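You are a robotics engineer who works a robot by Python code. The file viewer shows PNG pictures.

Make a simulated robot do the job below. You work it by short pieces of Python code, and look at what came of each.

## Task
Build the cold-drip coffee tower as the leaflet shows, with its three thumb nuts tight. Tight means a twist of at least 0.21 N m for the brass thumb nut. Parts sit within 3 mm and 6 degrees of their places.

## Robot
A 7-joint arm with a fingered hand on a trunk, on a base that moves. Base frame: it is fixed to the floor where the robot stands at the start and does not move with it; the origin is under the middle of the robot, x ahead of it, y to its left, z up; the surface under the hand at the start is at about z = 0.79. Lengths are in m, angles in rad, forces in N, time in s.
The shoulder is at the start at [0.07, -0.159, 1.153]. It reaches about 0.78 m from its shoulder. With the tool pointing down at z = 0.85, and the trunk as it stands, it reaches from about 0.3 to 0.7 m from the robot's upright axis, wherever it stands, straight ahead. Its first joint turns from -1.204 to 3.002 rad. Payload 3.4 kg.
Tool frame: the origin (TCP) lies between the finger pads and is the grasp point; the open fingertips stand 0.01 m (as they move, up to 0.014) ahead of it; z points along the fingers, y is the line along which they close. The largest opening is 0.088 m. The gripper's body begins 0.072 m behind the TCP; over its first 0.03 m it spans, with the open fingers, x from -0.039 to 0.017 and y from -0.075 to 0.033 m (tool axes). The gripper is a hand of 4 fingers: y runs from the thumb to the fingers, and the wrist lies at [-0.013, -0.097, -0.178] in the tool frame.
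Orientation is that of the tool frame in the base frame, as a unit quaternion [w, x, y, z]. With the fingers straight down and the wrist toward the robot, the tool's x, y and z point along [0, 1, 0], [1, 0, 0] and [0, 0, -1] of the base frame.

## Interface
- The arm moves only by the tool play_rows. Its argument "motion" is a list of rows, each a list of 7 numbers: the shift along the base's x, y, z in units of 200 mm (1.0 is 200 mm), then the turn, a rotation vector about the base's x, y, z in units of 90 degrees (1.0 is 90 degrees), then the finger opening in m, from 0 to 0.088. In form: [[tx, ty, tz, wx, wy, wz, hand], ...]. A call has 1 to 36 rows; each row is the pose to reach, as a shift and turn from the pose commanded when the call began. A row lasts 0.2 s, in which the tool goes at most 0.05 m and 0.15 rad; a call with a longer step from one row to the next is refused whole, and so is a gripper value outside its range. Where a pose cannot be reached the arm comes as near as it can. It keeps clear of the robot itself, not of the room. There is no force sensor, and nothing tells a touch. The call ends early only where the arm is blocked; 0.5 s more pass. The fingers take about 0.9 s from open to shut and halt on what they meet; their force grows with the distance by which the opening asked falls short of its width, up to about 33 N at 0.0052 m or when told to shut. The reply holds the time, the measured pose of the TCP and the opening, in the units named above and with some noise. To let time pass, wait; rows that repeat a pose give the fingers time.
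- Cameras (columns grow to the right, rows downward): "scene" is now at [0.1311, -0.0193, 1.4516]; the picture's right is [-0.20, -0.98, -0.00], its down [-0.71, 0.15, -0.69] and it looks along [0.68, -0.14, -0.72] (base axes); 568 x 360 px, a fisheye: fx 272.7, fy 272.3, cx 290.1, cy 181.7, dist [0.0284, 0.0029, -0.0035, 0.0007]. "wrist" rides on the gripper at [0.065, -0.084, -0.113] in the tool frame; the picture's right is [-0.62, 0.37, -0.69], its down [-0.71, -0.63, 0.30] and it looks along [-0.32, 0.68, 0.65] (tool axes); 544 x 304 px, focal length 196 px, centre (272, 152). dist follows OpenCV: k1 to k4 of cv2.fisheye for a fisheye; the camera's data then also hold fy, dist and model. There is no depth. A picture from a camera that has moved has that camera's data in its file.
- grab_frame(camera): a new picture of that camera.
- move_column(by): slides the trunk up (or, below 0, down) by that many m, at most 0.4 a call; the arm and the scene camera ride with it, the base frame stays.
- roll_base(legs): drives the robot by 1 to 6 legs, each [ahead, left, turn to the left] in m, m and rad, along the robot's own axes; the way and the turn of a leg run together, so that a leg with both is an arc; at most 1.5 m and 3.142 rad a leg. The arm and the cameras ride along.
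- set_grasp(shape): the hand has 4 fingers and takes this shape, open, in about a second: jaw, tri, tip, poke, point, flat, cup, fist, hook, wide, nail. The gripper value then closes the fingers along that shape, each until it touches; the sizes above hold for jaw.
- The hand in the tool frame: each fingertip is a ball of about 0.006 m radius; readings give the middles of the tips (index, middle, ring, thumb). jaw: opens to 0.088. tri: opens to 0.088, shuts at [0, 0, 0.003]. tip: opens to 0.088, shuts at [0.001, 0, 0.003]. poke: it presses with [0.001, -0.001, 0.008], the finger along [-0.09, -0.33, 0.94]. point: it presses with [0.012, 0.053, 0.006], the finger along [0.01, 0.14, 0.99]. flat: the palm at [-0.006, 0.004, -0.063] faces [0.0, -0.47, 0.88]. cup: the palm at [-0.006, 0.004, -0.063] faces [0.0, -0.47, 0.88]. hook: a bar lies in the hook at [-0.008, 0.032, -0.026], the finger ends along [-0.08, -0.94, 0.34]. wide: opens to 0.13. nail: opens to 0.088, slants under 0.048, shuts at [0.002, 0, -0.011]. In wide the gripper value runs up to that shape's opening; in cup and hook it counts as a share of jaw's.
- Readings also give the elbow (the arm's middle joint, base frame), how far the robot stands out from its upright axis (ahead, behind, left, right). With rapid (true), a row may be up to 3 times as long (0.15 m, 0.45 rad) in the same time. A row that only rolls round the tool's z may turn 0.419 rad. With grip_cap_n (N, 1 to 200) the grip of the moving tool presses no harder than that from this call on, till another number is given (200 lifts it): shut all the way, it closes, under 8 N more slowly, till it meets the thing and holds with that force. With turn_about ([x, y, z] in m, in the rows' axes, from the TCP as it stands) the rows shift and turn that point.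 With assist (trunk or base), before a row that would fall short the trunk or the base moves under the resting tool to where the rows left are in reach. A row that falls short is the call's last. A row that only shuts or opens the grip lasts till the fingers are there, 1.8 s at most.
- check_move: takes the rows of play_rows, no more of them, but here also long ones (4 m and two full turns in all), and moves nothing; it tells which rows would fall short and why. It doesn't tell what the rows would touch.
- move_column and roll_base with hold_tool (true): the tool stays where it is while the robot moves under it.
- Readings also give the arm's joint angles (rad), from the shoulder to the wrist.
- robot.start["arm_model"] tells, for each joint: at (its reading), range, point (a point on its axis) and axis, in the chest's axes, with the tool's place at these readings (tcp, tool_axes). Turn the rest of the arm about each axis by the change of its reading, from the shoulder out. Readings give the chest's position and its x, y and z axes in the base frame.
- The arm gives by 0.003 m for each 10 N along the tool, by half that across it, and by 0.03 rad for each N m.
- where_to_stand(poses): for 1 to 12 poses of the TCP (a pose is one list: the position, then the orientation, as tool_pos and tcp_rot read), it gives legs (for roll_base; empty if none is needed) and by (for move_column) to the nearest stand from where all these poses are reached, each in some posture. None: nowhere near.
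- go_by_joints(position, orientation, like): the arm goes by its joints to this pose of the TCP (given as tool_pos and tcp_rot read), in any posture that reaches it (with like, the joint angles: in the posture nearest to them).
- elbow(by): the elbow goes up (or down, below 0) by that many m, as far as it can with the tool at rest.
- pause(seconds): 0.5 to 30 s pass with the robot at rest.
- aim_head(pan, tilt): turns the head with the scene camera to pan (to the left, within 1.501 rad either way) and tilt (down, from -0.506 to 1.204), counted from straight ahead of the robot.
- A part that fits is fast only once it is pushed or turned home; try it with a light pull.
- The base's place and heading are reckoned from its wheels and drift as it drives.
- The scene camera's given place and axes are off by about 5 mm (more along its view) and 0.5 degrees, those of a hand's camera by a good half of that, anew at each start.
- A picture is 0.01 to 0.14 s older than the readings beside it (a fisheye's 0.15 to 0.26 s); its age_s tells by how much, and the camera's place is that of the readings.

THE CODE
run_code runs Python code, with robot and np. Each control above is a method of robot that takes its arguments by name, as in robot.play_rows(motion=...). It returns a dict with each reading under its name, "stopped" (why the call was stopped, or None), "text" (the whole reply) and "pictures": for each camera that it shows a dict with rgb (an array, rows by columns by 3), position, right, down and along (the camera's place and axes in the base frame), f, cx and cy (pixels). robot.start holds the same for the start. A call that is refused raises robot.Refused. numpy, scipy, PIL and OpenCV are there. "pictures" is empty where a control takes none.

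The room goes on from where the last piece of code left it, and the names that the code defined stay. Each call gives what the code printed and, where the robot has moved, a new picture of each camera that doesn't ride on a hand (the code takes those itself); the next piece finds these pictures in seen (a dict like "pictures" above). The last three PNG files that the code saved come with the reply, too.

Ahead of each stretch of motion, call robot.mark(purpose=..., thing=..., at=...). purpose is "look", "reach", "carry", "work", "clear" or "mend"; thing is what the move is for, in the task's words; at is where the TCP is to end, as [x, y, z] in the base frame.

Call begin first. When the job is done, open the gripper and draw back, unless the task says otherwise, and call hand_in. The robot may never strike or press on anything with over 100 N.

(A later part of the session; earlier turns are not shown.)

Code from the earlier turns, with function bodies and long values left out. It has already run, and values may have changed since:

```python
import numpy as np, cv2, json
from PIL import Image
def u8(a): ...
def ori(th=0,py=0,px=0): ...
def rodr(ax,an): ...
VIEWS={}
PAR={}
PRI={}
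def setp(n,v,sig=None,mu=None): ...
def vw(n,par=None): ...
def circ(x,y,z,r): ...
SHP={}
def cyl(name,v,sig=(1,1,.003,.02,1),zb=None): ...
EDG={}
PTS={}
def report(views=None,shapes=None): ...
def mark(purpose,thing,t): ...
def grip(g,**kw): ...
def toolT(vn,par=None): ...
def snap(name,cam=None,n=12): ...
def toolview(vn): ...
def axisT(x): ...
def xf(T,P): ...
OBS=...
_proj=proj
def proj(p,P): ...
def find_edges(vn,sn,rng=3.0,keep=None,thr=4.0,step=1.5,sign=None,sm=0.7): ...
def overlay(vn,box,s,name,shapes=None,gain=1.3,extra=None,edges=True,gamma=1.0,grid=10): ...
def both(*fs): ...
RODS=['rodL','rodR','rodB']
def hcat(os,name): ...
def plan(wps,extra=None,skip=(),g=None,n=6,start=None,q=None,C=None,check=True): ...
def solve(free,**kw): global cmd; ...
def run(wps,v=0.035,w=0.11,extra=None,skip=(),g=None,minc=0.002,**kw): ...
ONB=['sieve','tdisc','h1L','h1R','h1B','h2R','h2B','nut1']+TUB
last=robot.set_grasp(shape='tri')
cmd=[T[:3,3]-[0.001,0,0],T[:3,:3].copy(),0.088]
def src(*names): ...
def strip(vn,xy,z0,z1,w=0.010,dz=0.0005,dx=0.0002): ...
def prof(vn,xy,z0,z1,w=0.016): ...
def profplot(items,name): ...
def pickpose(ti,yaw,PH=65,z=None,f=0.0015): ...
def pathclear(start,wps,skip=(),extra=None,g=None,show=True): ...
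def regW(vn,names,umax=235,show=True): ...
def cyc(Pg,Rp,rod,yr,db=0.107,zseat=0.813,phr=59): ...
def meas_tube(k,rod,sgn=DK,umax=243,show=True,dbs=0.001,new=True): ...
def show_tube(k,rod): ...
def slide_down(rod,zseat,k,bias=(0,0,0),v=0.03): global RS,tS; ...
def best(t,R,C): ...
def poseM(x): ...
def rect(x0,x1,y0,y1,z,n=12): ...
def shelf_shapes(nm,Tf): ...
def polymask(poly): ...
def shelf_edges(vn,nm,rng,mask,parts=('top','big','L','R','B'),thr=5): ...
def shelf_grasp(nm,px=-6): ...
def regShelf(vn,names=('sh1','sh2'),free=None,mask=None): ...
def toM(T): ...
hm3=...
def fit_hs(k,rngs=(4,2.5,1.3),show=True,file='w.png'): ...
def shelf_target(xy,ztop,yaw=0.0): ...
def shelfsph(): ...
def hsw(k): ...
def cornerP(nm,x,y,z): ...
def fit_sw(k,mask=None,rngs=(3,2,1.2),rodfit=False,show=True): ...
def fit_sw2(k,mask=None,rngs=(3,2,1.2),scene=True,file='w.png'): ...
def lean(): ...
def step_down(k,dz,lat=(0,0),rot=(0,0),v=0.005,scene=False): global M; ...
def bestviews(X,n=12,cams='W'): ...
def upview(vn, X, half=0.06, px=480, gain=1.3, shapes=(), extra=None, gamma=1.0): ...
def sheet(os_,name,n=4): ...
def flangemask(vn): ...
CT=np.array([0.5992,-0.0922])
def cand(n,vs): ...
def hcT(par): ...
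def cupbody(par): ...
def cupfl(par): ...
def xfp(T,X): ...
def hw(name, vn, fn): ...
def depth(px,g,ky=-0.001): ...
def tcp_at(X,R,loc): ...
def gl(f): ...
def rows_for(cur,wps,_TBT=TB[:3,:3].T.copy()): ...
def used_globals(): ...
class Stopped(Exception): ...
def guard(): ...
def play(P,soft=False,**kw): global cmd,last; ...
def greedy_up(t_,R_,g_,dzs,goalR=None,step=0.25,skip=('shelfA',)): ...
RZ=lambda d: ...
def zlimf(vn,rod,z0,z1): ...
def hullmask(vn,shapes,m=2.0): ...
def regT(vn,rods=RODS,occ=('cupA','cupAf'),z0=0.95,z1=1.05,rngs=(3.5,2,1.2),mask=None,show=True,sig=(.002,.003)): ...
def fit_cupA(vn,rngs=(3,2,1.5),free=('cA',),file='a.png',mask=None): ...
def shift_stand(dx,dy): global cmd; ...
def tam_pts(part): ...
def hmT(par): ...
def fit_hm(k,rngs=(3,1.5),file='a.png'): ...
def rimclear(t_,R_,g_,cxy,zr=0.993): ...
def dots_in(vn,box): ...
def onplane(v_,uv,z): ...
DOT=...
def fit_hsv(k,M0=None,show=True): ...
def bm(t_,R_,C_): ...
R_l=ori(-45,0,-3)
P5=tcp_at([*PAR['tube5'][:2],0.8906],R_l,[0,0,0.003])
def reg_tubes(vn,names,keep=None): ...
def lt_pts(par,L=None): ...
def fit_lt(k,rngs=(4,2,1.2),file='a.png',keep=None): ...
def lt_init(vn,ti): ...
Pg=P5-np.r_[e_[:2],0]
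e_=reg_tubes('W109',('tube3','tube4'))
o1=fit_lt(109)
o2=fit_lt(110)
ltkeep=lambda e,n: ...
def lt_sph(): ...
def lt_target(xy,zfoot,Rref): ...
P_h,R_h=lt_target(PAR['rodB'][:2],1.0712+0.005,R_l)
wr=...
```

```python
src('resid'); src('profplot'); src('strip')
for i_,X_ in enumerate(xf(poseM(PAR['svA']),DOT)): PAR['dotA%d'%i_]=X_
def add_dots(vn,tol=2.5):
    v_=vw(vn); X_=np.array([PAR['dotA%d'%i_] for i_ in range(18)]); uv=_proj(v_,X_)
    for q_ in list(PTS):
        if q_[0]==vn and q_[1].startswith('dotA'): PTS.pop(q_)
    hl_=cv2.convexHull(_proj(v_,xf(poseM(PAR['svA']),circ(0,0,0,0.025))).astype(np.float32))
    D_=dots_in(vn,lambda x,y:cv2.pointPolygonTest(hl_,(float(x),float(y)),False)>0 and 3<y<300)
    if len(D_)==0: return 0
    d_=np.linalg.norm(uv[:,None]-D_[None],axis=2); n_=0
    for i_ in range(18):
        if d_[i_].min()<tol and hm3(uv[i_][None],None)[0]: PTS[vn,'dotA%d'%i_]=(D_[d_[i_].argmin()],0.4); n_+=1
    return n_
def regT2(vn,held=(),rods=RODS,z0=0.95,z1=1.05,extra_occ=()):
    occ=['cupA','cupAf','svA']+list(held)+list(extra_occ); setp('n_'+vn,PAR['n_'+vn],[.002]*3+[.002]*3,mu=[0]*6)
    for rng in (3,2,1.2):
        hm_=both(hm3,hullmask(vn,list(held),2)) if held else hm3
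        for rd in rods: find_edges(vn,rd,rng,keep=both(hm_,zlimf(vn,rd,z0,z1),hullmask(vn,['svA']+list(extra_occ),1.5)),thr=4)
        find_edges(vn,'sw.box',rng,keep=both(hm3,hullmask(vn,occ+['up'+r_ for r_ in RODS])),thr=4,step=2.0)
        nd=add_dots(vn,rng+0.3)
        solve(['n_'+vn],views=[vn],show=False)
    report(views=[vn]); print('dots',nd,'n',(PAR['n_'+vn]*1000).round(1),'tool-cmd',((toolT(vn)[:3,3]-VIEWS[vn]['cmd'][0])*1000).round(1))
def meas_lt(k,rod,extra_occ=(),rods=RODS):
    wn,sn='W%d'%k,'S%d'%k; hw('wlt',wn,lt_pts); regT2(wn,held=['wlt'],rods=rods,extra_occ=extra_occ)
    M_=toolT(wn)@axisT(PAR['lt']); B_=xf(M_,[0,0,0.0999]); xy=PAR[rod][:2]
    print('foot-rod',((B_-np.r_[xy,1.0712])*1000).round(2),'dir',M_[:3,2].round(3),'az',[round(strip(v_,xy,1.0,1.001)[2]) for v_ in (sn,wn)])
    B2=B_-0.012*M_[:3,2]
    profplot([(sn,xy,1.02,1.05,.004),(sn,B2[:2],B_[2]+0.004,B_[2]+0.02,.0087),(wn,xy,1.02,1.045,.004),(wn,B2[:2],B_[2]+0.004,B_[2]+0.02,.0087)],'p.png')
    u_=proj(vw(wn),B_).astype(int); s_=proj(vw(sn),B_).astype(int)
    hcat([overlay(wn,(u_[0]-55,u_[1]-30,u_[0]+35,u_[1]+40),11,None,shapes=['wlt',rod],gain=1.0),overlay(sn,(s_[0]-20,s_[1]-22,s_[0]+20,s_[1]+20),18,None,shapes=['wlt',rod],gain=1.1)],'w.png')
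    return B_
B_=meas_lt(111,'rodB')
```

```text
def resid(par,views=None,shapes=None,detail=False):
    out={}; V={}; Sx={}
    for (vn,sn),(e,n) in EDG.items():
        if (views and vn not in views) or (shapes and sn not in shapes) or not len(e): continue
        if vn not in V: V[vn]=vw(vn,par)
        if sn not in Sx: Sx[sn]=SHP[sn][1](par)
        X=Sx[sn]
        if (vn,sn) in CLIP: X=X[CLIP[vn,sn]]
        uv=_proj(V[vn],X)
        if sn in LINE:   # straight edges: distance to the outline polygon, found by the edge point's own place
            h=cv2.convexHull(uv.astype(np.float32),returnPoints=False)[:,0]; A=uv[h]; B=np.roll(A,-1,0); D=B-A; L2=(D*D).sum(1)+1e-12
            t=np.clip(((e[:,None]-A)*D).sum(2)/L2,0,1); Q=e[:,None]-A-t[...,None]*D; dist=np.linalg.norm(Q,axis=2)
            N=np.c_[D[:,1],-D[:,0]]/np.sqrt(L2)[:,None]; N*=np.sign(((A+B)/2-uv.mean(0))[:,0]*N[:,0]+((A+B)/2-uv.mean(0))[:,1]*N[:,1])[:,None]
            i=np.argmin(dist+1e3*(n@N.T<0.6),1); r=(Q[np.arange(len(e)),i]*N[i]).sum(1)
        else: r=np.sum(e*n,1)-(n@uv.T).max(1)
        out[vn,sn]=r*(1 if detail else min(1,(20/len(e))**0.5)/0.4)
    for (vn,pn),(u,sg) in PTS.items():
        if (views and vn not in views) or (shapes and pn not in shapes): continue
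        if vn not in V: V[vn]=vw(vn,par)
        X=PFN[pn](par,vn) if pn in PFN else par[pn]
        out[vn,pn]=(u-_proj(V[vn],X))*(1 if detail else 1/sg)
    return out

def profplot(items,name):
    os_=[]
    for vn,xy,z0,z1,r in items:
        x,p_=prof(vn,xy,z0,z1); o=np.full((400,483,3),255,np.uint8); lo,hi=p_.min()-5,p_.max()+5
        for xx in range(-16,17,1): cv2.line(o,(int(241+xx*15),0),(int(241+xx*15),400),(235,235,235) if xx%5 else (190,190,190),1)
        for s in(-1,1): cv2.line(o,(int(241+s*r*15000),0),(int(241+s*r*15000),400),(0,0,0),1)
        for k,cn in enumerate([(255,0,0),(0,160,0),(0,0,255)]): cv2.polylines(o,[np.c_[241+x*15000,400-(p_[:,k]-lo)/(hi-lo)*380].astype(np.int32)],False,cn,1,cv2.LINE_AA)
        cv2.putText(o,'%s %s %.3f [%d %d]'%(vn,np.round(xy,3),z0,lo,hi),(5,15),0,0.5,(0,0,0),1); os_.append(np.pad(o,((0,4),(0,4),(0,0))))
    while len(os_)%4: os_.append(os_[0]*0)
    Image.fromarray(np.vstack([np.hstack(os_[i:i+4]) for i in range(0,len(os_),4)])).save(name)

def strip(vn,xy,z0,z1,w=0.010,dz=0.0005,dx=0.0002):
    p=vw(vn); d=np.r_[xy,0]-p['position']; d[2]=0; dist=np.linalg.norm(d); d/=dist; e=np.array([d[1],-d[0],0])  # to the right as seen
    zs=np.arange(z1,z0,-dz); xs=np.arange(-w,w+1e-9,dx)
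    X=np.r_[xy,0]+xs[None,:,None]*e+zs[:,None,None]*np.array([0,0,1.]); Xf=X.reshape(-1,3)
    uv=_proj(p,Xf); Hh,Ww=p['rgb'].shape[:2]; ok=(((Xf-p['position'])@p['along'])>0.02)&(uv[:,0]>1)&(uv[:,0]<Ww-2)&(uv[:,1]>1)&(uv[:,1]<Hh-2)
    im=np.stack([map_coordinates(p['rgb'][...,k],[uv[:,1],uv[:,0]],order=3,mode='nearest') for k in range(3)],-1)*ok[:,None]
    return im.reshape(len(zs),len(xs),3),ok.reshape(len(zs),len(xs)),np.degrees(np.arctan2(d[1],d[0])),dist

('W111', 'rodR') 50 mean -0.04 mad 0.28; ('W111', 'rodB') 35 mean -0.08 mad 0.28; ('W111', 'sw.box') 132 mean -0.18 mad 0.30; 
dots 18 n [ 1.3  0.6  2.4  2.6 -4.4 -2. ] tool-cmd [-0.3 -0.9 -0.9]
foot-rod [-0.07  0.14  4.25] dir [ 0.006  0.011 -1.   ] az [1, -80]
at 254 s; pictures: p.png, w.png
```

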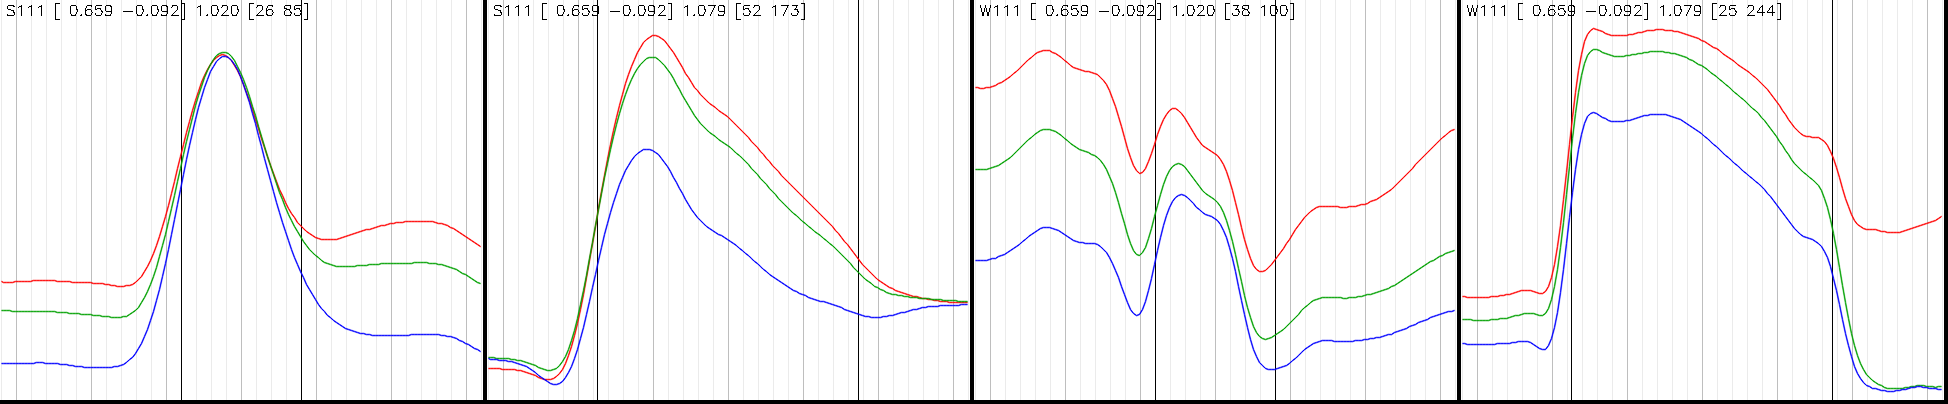

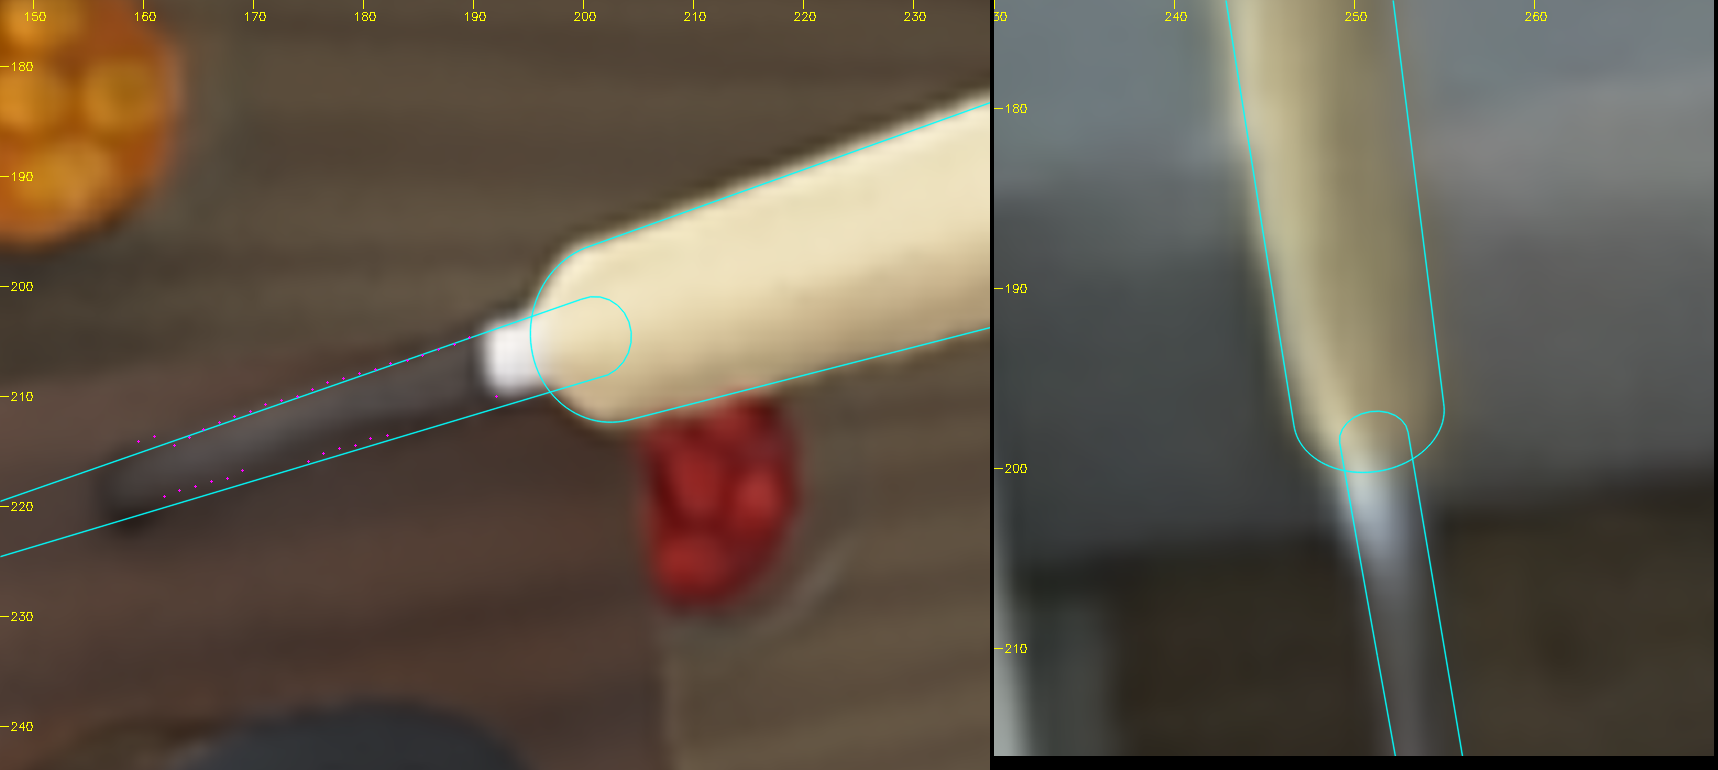

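```python
run([(cmd[0]+[0,0.0002,-0.012],cmd[1],0.0)],v=0.004,g=0.012,skip=('rodB',)); snap('W112'); print(last['fingertips'])
o2=fit_lt(112,keep=ltkeep,file=None); hcat([overlay(v_,(185,150,295,240),9,None,shapes=['lt'],gain=1.0) for v_ in('T111','T112')],'a.png')
```

```text
[('thumb/rodL', 118.3), ('fing/rodR', 125.9), ('thumb/rodR', 126.2), ('fing/rodL', 137.0), ('thumb/cupA', 147.9), ('fing/cupA', 151.9)] | margin [0.74 0.66 1.37 0.9  1.3  0.31 1.82] | q [ 2.22  0.26  1.19  1.61  1.55  1.69 -1.17] sw 56 | 
t 255.4 pos [ 0.6594 -0.0936  1.159 ] err mm [-0.2 -1.9  0.3] mrad [ 0. -0. -4.] open 0.0099 stopped None
  actual [ 0.6596 -0.0924  1.1582] dev mm [-0.  -0.6 -0.5] mrad [ 1.9 -2.1 -3.6]
[[0.0079, 0.009, 0.0042], [-0.0073, 0.0106, 0.0041], [-0.0203, -0.0041, -0.0536], [0.0012, -0.0128, 0.0023]]
('T112', 'lt') 84 mean 0.03 mad 0.16; 
top [-0.3  0.1 -5.4] foot [ 1.7 -5.7 94.3] world dir [ 0.003  0.009 -1.   ]
at 255 s; pictures: scene, a.png
```

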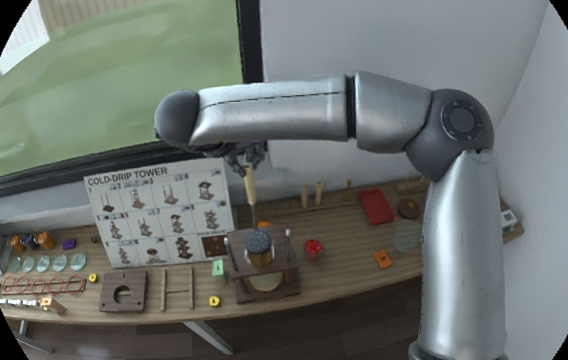

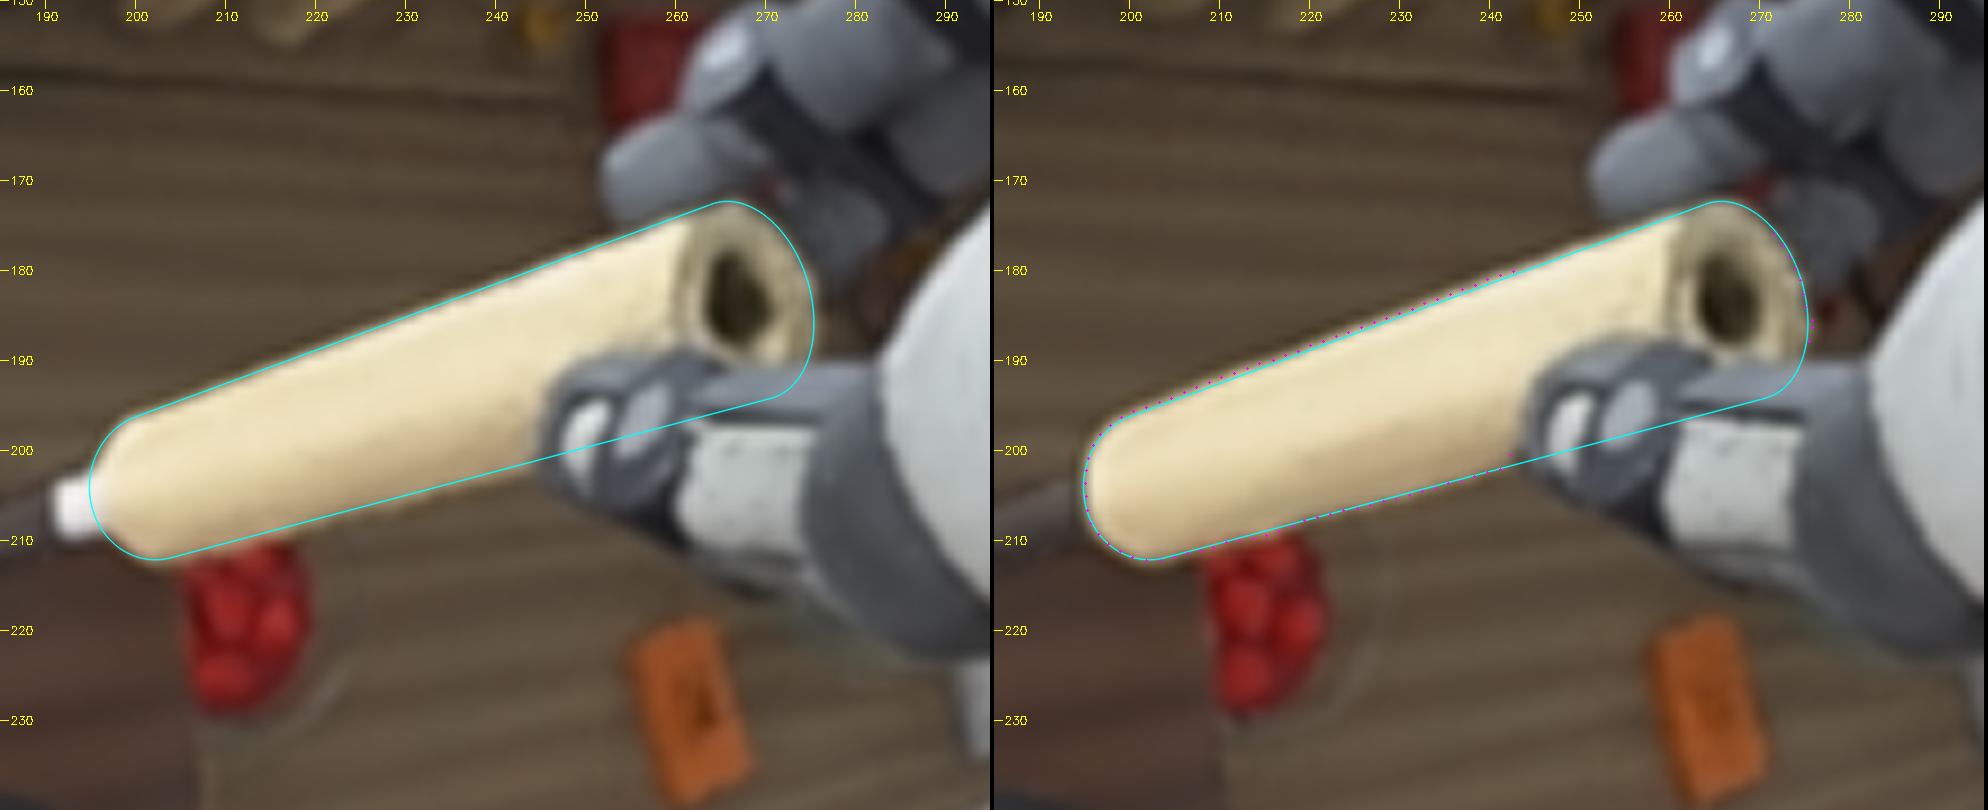

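```python
def lt_down(k,rod,bias=(0,0)):
    R_=cmd[1].copy(); top=R_@PAR['lt'][:3]; xy=PAR[rod][:2]-top[:2]+np.array(bias); z0=PAR['lt'][2]
    tS_=np.r_[xy,0.943+0.0999-top[2]+0.0008]; mid=(cmd[0]+tS_)/2; mid[2]=cmd[0][2]-0.052; print(tS_)
    run([(mid,R_,0.0)],v=0.02,g=0.012,skip=(rod,)); snap('W%d'%k); fit_lt(k,keep=ltkeep,file=None,rngs=(3,1.5))
    if abs(PAR['lt'][2]-z0)>0.002: print('SLID'); return False
    run([(tS_+[0,0,0.008],R_,0.0),(tS_,R_,0.0)],v=0.02,g=0.012,skip=(rod,)); snap('W%d'%(k+1)); fit_lt(k+1,keep=ltkeep,file=None,rngs=(3,1.5)); print(last['fingertips'])
    return True
ok_=lt_down(113,'rodB',(0,0.001))
hcat([overlay(v_,(180,140,305,240),7,None,shapes=['lt'],gain=1.0) for v_ in('T113','T114') if v_ in VIEWS],'a.png')
```

```text
[ 0.65932286 -0.09115296  1.03826336]
[('thumb/rodL', 90.8), ('thumb/cupA', 96.9), ('fing/rodR', 98.1), ('thumb/rodR', 101.0), ('fing/cupA', 101.9), ('fing/rodL', 106.5)] | margin [0.76 0.66 1.38 0.84 1.31 0.33 1.84] | q [ 2.14  0.25  1.14  1.67  1.49  1.62 -1.07] sw 56 | 
t 256.6 pos [ 0.6602 -0.0914  1.1062] err mm [ 0.7  0.1 -0.5] mrad [ 0. -0. -4.] open 0.0101 stopped None
  actual [ 0.6597 -0.0918  1.1063] dev mm [ 0.2 -0.4 -0.3] mrad [ 1.1 -1.4 -3.6]
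('T113', 'lt') 85 mean 0.02 mad 0.10; 
top [-0.7 -0.2 -5.6] foot [ 2.6 -5.8 94.1] world dir [ 0.013  0.015 -1.   ]
[('thumb/cupA', 33.6), ('fing/cupA', 43.4), ('wrist/rodL', 60.4), ('palm/rodL', 69.3), ('thumb/rodL', 71.7), ('fing/rodR', 76.0)] | margin [0.85 0.63 1.42 0.81 1.39 0.38 1.94] | q [ 2.02  0.23  1.08  1.7   1.39  1.56 -0.96] sw 57 | 
t 258.0 pos [ 0.6591 -0.091   1.04  ] err mm [-0.2  0.1  1.7] mrad [-1. -3. -4.] open 0.0105 stopped None
  actual [ 0.6589 -0.0912  1.0392] dev mm [-0.4 -0.1  0.9] mrad [ 0.3 -3.2 -4.1]
('T114', 'lt') 78 mean 0.02 mad 0.10; 
top [-0.4 -0.4 -4.5] foot [ 0.6 -4.7 95.3] world dir [ 0.008 -0.011 -1.   ]
[[0.0082, 0.0086, 0.0029], [-0.0073, 0.0106, 0.0041], [-0.0203, -0.0041, -0.0536], [-0.0004, -0.0128, 0.0011]]
at 258 s; pictures: scene, a.png
```

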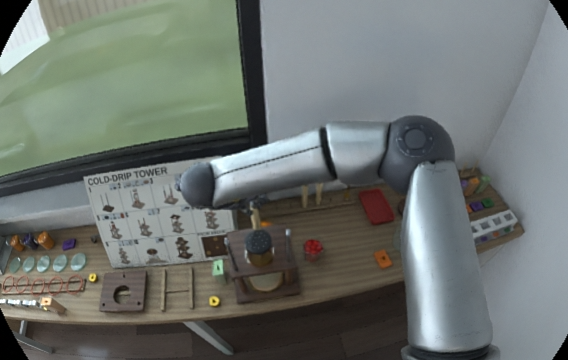

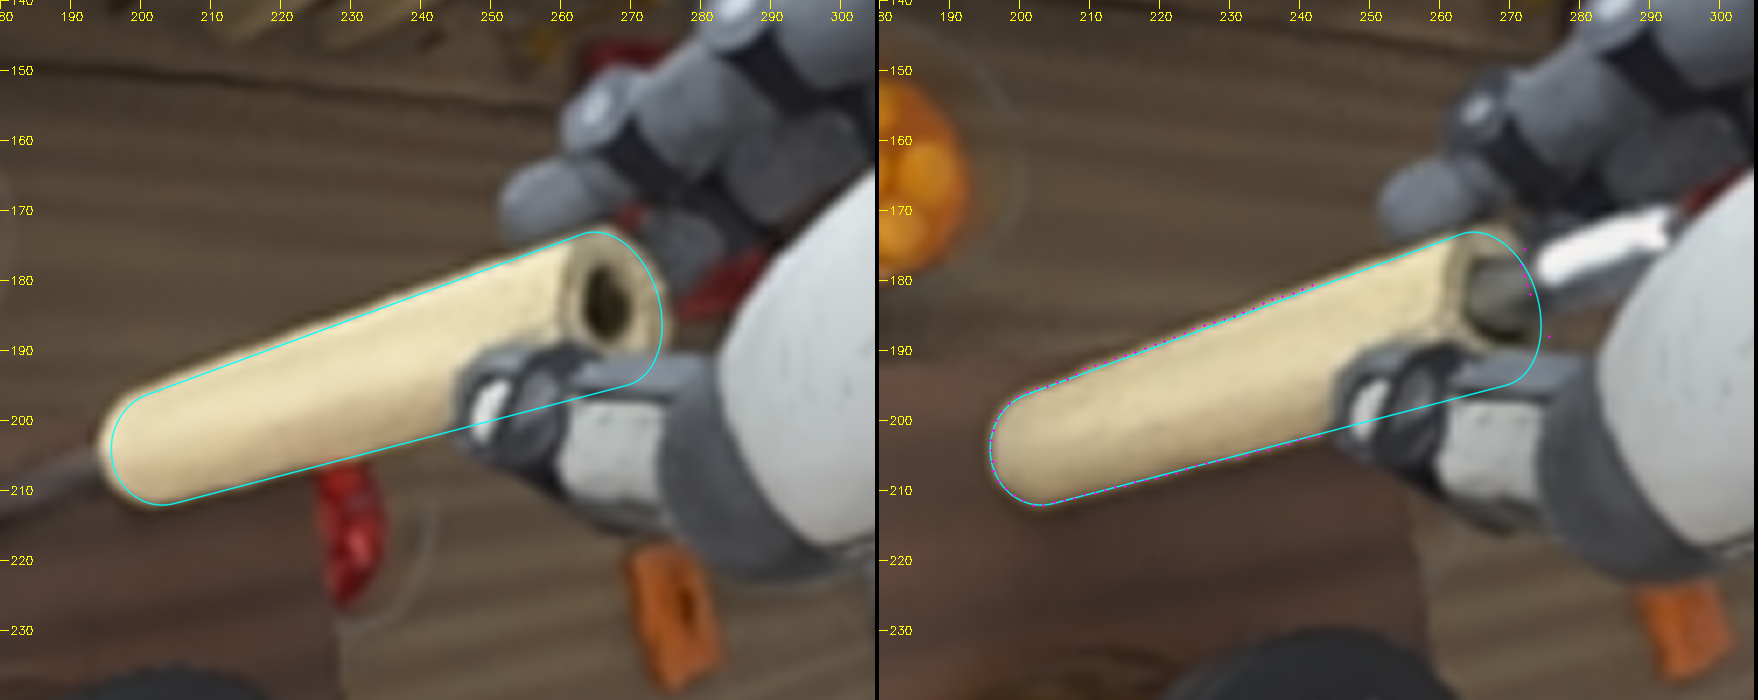

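```python
def lt_release_to(rod,ti,k):
    OBS['lt'+rod]=np.array([*PAR[rod][:2],0.0087,1.043]); cyl('lt'+rod,[*PAR[rod][:2],0.943,1.0429,0.0087],(.0005,.0005,.001,.001,.0003))
    mark('clear','light spacer',cmd[0]+[0,0,0.06]); grip(0.030)
    P_=tcp_at([*PAR['tube%d'%ti][:2],0.8906],R_l,[0,0,0.003]); t_=cmd[0].copy()
    wr=[(t_+[0,0,0.035],cmd[1],0.030),(t_+[0.003,-0.003,0.058],R_l,0.030),(np.r_[0.72*t_[:2]+0.28*P_[:2],1.112],R_l,0.030),(P_+[-0.045,0.015,0.165],R_l,0.030),(P_+[-0.004,0.002,0.07],R_l,0.030),(P_+[0,0,0.02],R_l,0.030)]
    pc=pathclear(cmd,wr,skip=('lt'+rod,))
    if min(c_[2] for c_ in pc)<0.006: print('tight'); return None
    mark('reach','light spacer',P_); run(wr,skip=('lt'+rod,)); snap('W%d'%k); snap('S%d'%k)
    return P_
P4=lt_release_to('rodB',4,115)
e_=reg_tubes('W115',('tube3','tube4'))
hcat([overlay('W115',(120,120,310,260),6,None,shapes=['tube3','tube4']),upview('S115',[*CT,1.0],0.10,840,shapes=['ltrodB'])],'a.png')
```

```text
t 259.5 pos [ 0.6595 -0.091   1.0385] err mm [0.2 0.2 0.2] mrad [ 0. -0. -2.] open 0.0298 stopped None
[('fing/rodB', 9), ('thumb/rodB', 10), ('thumb/rodB', 11), ('thumb/rodB', 19), ('thumb/rodB', 23), ('thumb/rodB', 29), ('thumb/rodB', 41), ('thumb/rodB', 54), ('thumb/rodB', 69), ('thumb/rodB', 84), ('thumb/rodB', 99), ('fing/wall', 102), ('fing/wall', 94), ('fing/wall', 87), ('fing/wall', 79), ('fing/wall', 71), ('fing/wall', 62), ('fing/wall', 52), ('fing/wall', 42), ('fing/wall', 34), ('fing/wall', 27), ('fing/wall', 21), ('fing/wall', 16), ('fing/wall', 14), ('fing/wall', 12), ('fing/wall', 11)]
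[('fing/rodB', 8.8), ('thumb/rodB', 10.4), ('fing/wall', 10.6), ('thumb/tube4', 11.8), ('fing/tube4', 13.6), ('thumb/tube3', 22.3)] | margin [0.84 0.63 1.43 0.81 1.4  0.4  1.41] | q [ 1.59  0.35  0.95  0.84  1.24  0.99 -1.58] sw 57 | 
t 263.2 pos [ 0.831 -0.301  0.914] err mm [-0.   0.1  0.4] mrad [-2.  1. -2.] open 0.0298 stopped None
  actual [ 0.8307 -0.3015  0.9126] dev mm [-0.3 -0.4 -1. ] mrad [-0.4 -0.  -1.8]
('W115', 'tube3') 113 mean -0.04 mad 0.16; ('W115', 'tube4') 78 mean 0.17 mad 0.23; 
n [ 0.3 -0.2 -1.2  0.7 -1.3  2. ] tool-cmd [-0.3  0.4 -0.1]
at 263 s; pictures: scene, a.png
```

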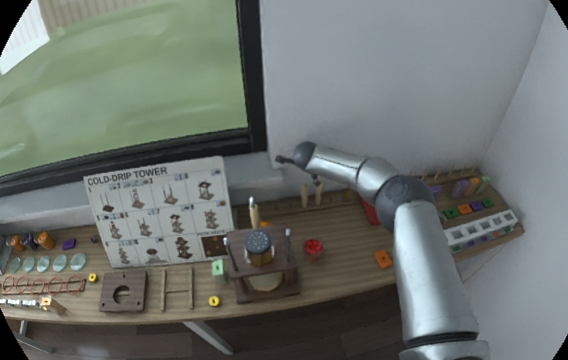

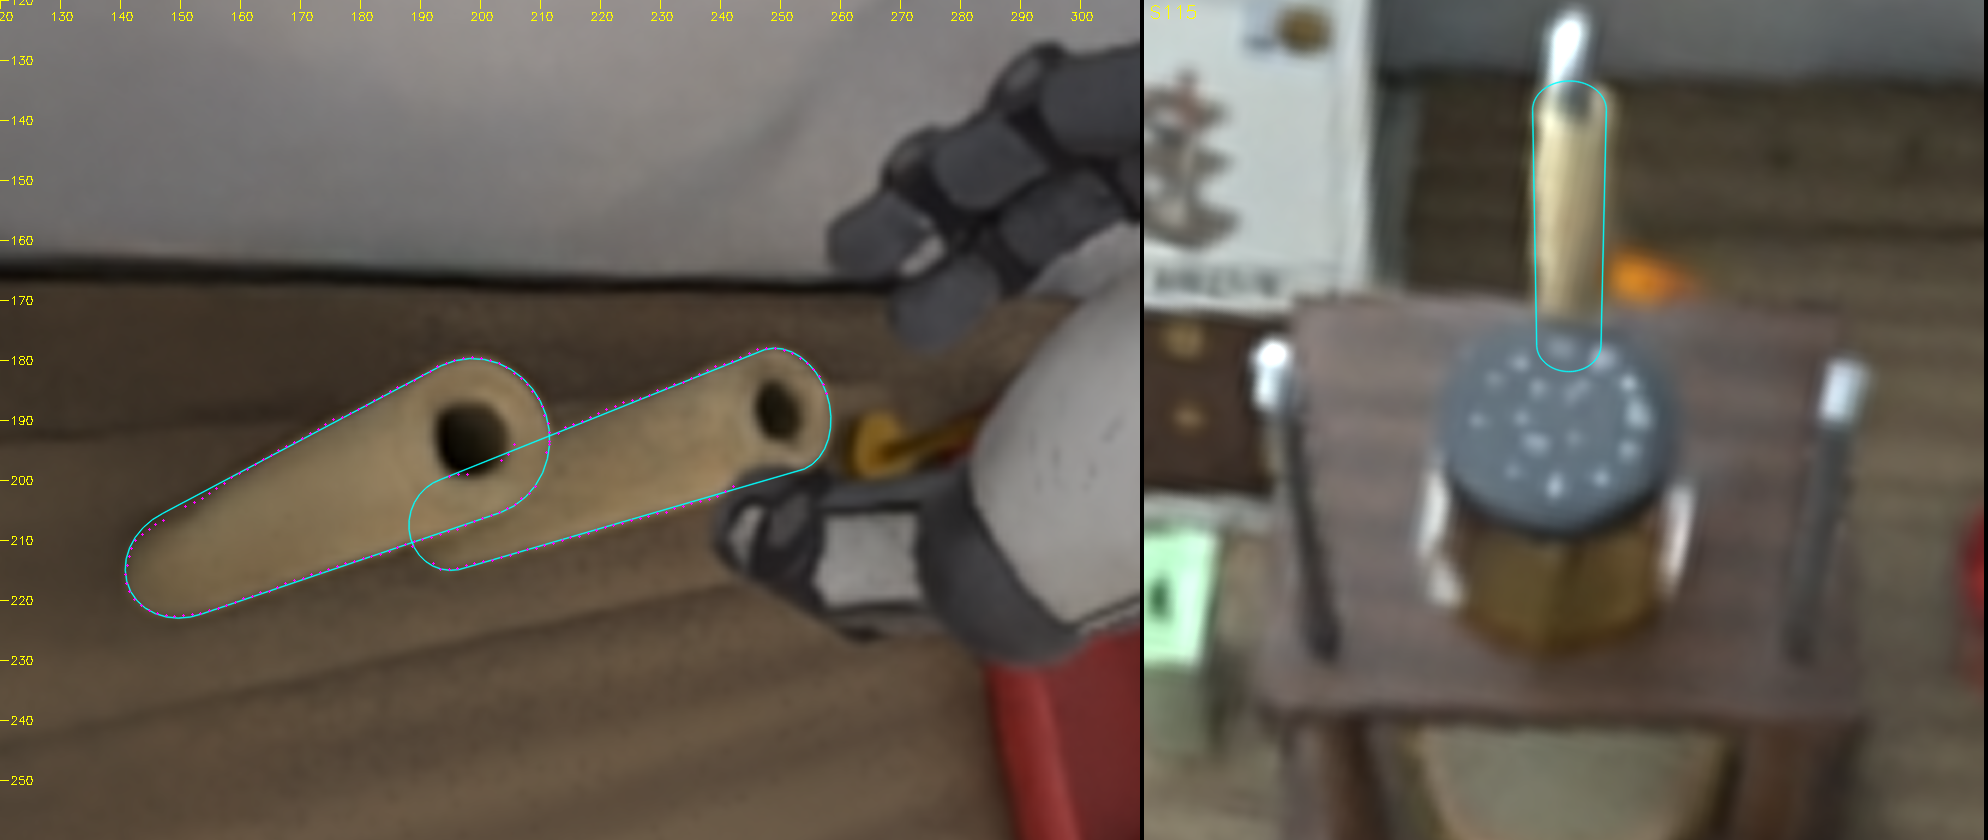

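```python
def lt_pick(P_,e_,ti,k,rod,names):
    Pg=P_-np.r_[e_[:2],0]
    run([(Pg,R_l,0.030)],v=0.011,skip=('tube%d'%ti,)); grip(0.0,grip_cap_n=5); snap('W%d'%k); print(last['fingertips'])
    if names: reg_tubes('W%d'%k,names)
    lt_init('W%d'%k,ti); fit_lt(k,keep=ltkeep,file=None)
    if not 0.008<last['opening']<0.014: print('odd grip'); return False
    OBS.pop('tube%d'%ti); ONB.remove('tube%d'%ti)
    mark('carry','light spacer',[*PAR[rod][:2],1.037])
    run([(cmd[0]+[0,0,0.034],R_l,0.0),(cmd[0]+[-0.012,0.004,0.075],R_l,0.0)],v=0.018,g=0.014); snap('W%d'%(k+1)); print(last['fingertips'])
    fit_lt(k+1,keep=ltkeep); return True
lt_pick(P4,e_,4,116,'rodL',('tube3',))
P_h,R_h=lt_target(PAR['rodL'][:2],1.0712+0.005,ori(-38,0,-3)); print(P_h)
wr=[(np.array([0.765,-0.265,1.06]),R_l,0.0),(np.array([0.66,-0.16,1.18]),R_h,0.0),(P_h+[0.012,-0.016,0.017],R_h,0.0),(P_h,R_h,0.0)]
pc=pathclear(cmd,wr,extra=lt_sph(),g=0.012); plan(wr,lt_sph(),g=0.012)
```

```text
[('fing/wall', 10.2), ('thumb/tube3', 18.5), ('palm/wall', 23.0), ('fing/tube3', 44.7), ('thumb/wall', 47.1), ('cam/wall', 49.8)] | margin [1.37 0.73 1.64 0.76 1.61 1.03 1.43] | q [ 1.55  0.33  0.93  0.8   1.25  0.95 -1.57] sw 55 | 
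t 264.2 pos [ 0.8325 -0.3019  0.894 ] err mm [ 1.2 -0.4  0.4] mrad [-2.  1. -2.] open 0.0298 stopped None
  actual [ 0.8315 -0.3016  0.8936] dev mm [ 0.2 -0.1 -0. ] mrad [-0.5 -0.3 -1.9]
t 266.3 pos [ 0.8321 -0.3015  0.8938] err mm [ 0.8 -0.   0.2] mrad [-2.  1. -2.] open 0.0103 stopped None
[[0.0086, 0.0089, 0.002], [-0.0063, 0.0102, 0.0039], [-0.0203, -0.0045, -0.0508], [-0.0002, -0.0138, 0.0028]]
('W116', 'tube3') 126 mean 0.05 mad 0.17; 
n [-0.  -0.7 -1.6  0.3 -0.9  0.7] tool-cmd [-0.1  1.3  0.6]
('T116', 'lt') 61 mean 0.03 mad 0.22; 
top [-1.3  0.8 -4.1] foot [-0.5 -4.8 95.6] world dir [ 0.004  0.008 -1.   ]
[('fing/wall', 12.7), ('thumb/tube3', 22.1), ('palm/wall', 23.0), ('fing/tube3', 37.7), ('thumb/wall', 47.1), ('cam/wall', 49.8)] | margin [1.21 0.74 1.63 0.78 1.6  0.92 1.42] | q [ 1.76  0.44  0.93  1.05  1.26  1.08 -1.55] sw 57 | 
t 267.8 pos [ 0.8184 -0.2979  0.9693] err mm [-1.  -0.5  0.7] mrad [ 0. -2. -2.] open 0.0103 stopped None
  actual [ 0.8182 -0.2983  0.9683] dev mm [-1.1 -0.8 -0.3] mrad [-0.2 -1.7 -3. ]
[[0.0086, 0.0089, 0.002], [-0.0063, 0.0102, 0.0039], [-0.0203, -0.0045, -0.0508], [-0.0002, -0.0138, 0.0028]]
('T117', 'lt') 85 mean -0.01 mad 0.24; 
top [-1.3  0.9 -4.1] foot [ 3.1 -5.5 95.4] world dir [ 0.026  0.039 -0.999]
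[ 0.56972633 -0.03071314  1.17184778]
[('held/tube3', 24), ('held/tube3', 24), ('held/tube3', 31), ('held/tube3', 43), ('held/tube3', 57), ('fing/wall', 71), ('fing/wall', 80), ('fing/wall', 90), ('fing/wall', 99), ('fing/wall', 107), ('held/shelfA', 111), ('held/shelfA', 113), ('held/ltrodB', 116), ('held/ltrodB', 105), ('held/rodB', 95), ('held/rodB', 82), ('held/rodB', 70), ('held/rodB', 57), ('held/rodB', 46), ('held/rodB', 39), ('held/rodB', 36), ('held/rodB', 40), ('held/rodB', 48), ('held/rodL', 43), ('held/rodL', 31), ('held/rodL', 19), ('held/rodL', 5)]
[('held/rodL', 4.7), ('held/tube3', 23.5), ('fing/wall', 27.5), ('held/rodB', 36.4), ('palm/wall', 37.5), ('held/wall', 52.8)] | margin [0.6  0.55 1.27 0.72 1.13 0.27 1.46] | q [ 2.35  0.15  1.29  1.79  1.73  1.73 -1.03] sw 49 | every row is in reach
at 268 s; pictures: scene, a.png
```

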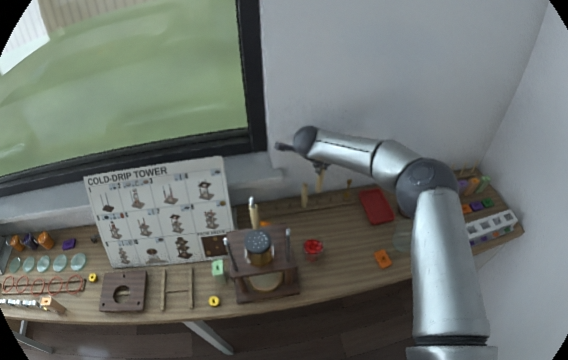

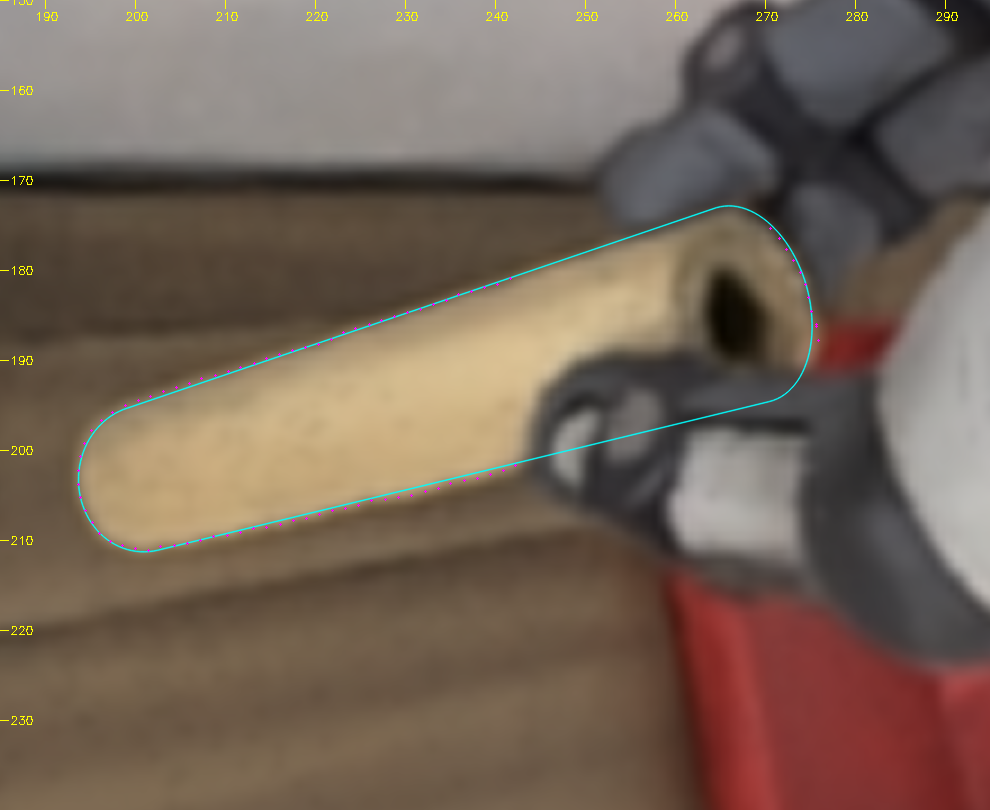

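```python
run(wr,extra=lt_sph(),g=0.012); snap('W118'); snap('S118')
fit_lt(118,keep=ltkeep,file=None)
Image.fromarray(cv2.resize(u8(VIEWS['W118']['rgb']*1.2),None,fx=3,fy=3,interpolation=cv2.INTER_CUBIC)).save('b.png')
B_=meas_lt(118,'rodL',extra_occ=['ltrodB'])
```

```text
[('held/rodL', 4.7), ('held/tube3', 23.5), ('fing/wall', 27.5), ('held/rodB', 36.4), ('palm/wall', 37.5), ('held/wall', 52.8)] | margin [0.6  0.55 1.27 0.72 1.13 0.27 1.46] | q [ 2.35  0.15  1.29  1.79  1.73  1.73 -1.03] sw 49 | 
t 271.3 pos [ 0.5707 -0.0308  1.1724] err mm [ 1.  -0.1  0.6] mrad [-3.  4. -3.] open 0.008 stopped None
  actual [ 0.5708 -0.0305  1.1723] dev mm [1.  0.2 0.4] mrad [-3.4  3.3 -3. ]
('T118', 'lt') 85 mean -0.01 mad 0.12; 
top [-1.8  0.6 -4.3] foot [ 5.9 -5.7 95.1] world dir [ 0.017  0.021 -1.   ]
('W118', 'rodL') 30 mean -0.06 mad 0.12; ('W118', 'rodR') 27 mean -0.46 mad 0.61; ('W118', 'sw.box') 116 mean 0.04 mad 0.20; 
dots 6 n [ 2.   0.8 -1.1 -0.2 -0.4 -1.5] tool-cmd [-0.3 -0.5  2.3]
foot-rod [0.7  1.52 7.51] dir [ 0.015  0.021 -1.   ] az [13, -75]
at 271 s; pictures: scene, b.png, p.png, w.png
```

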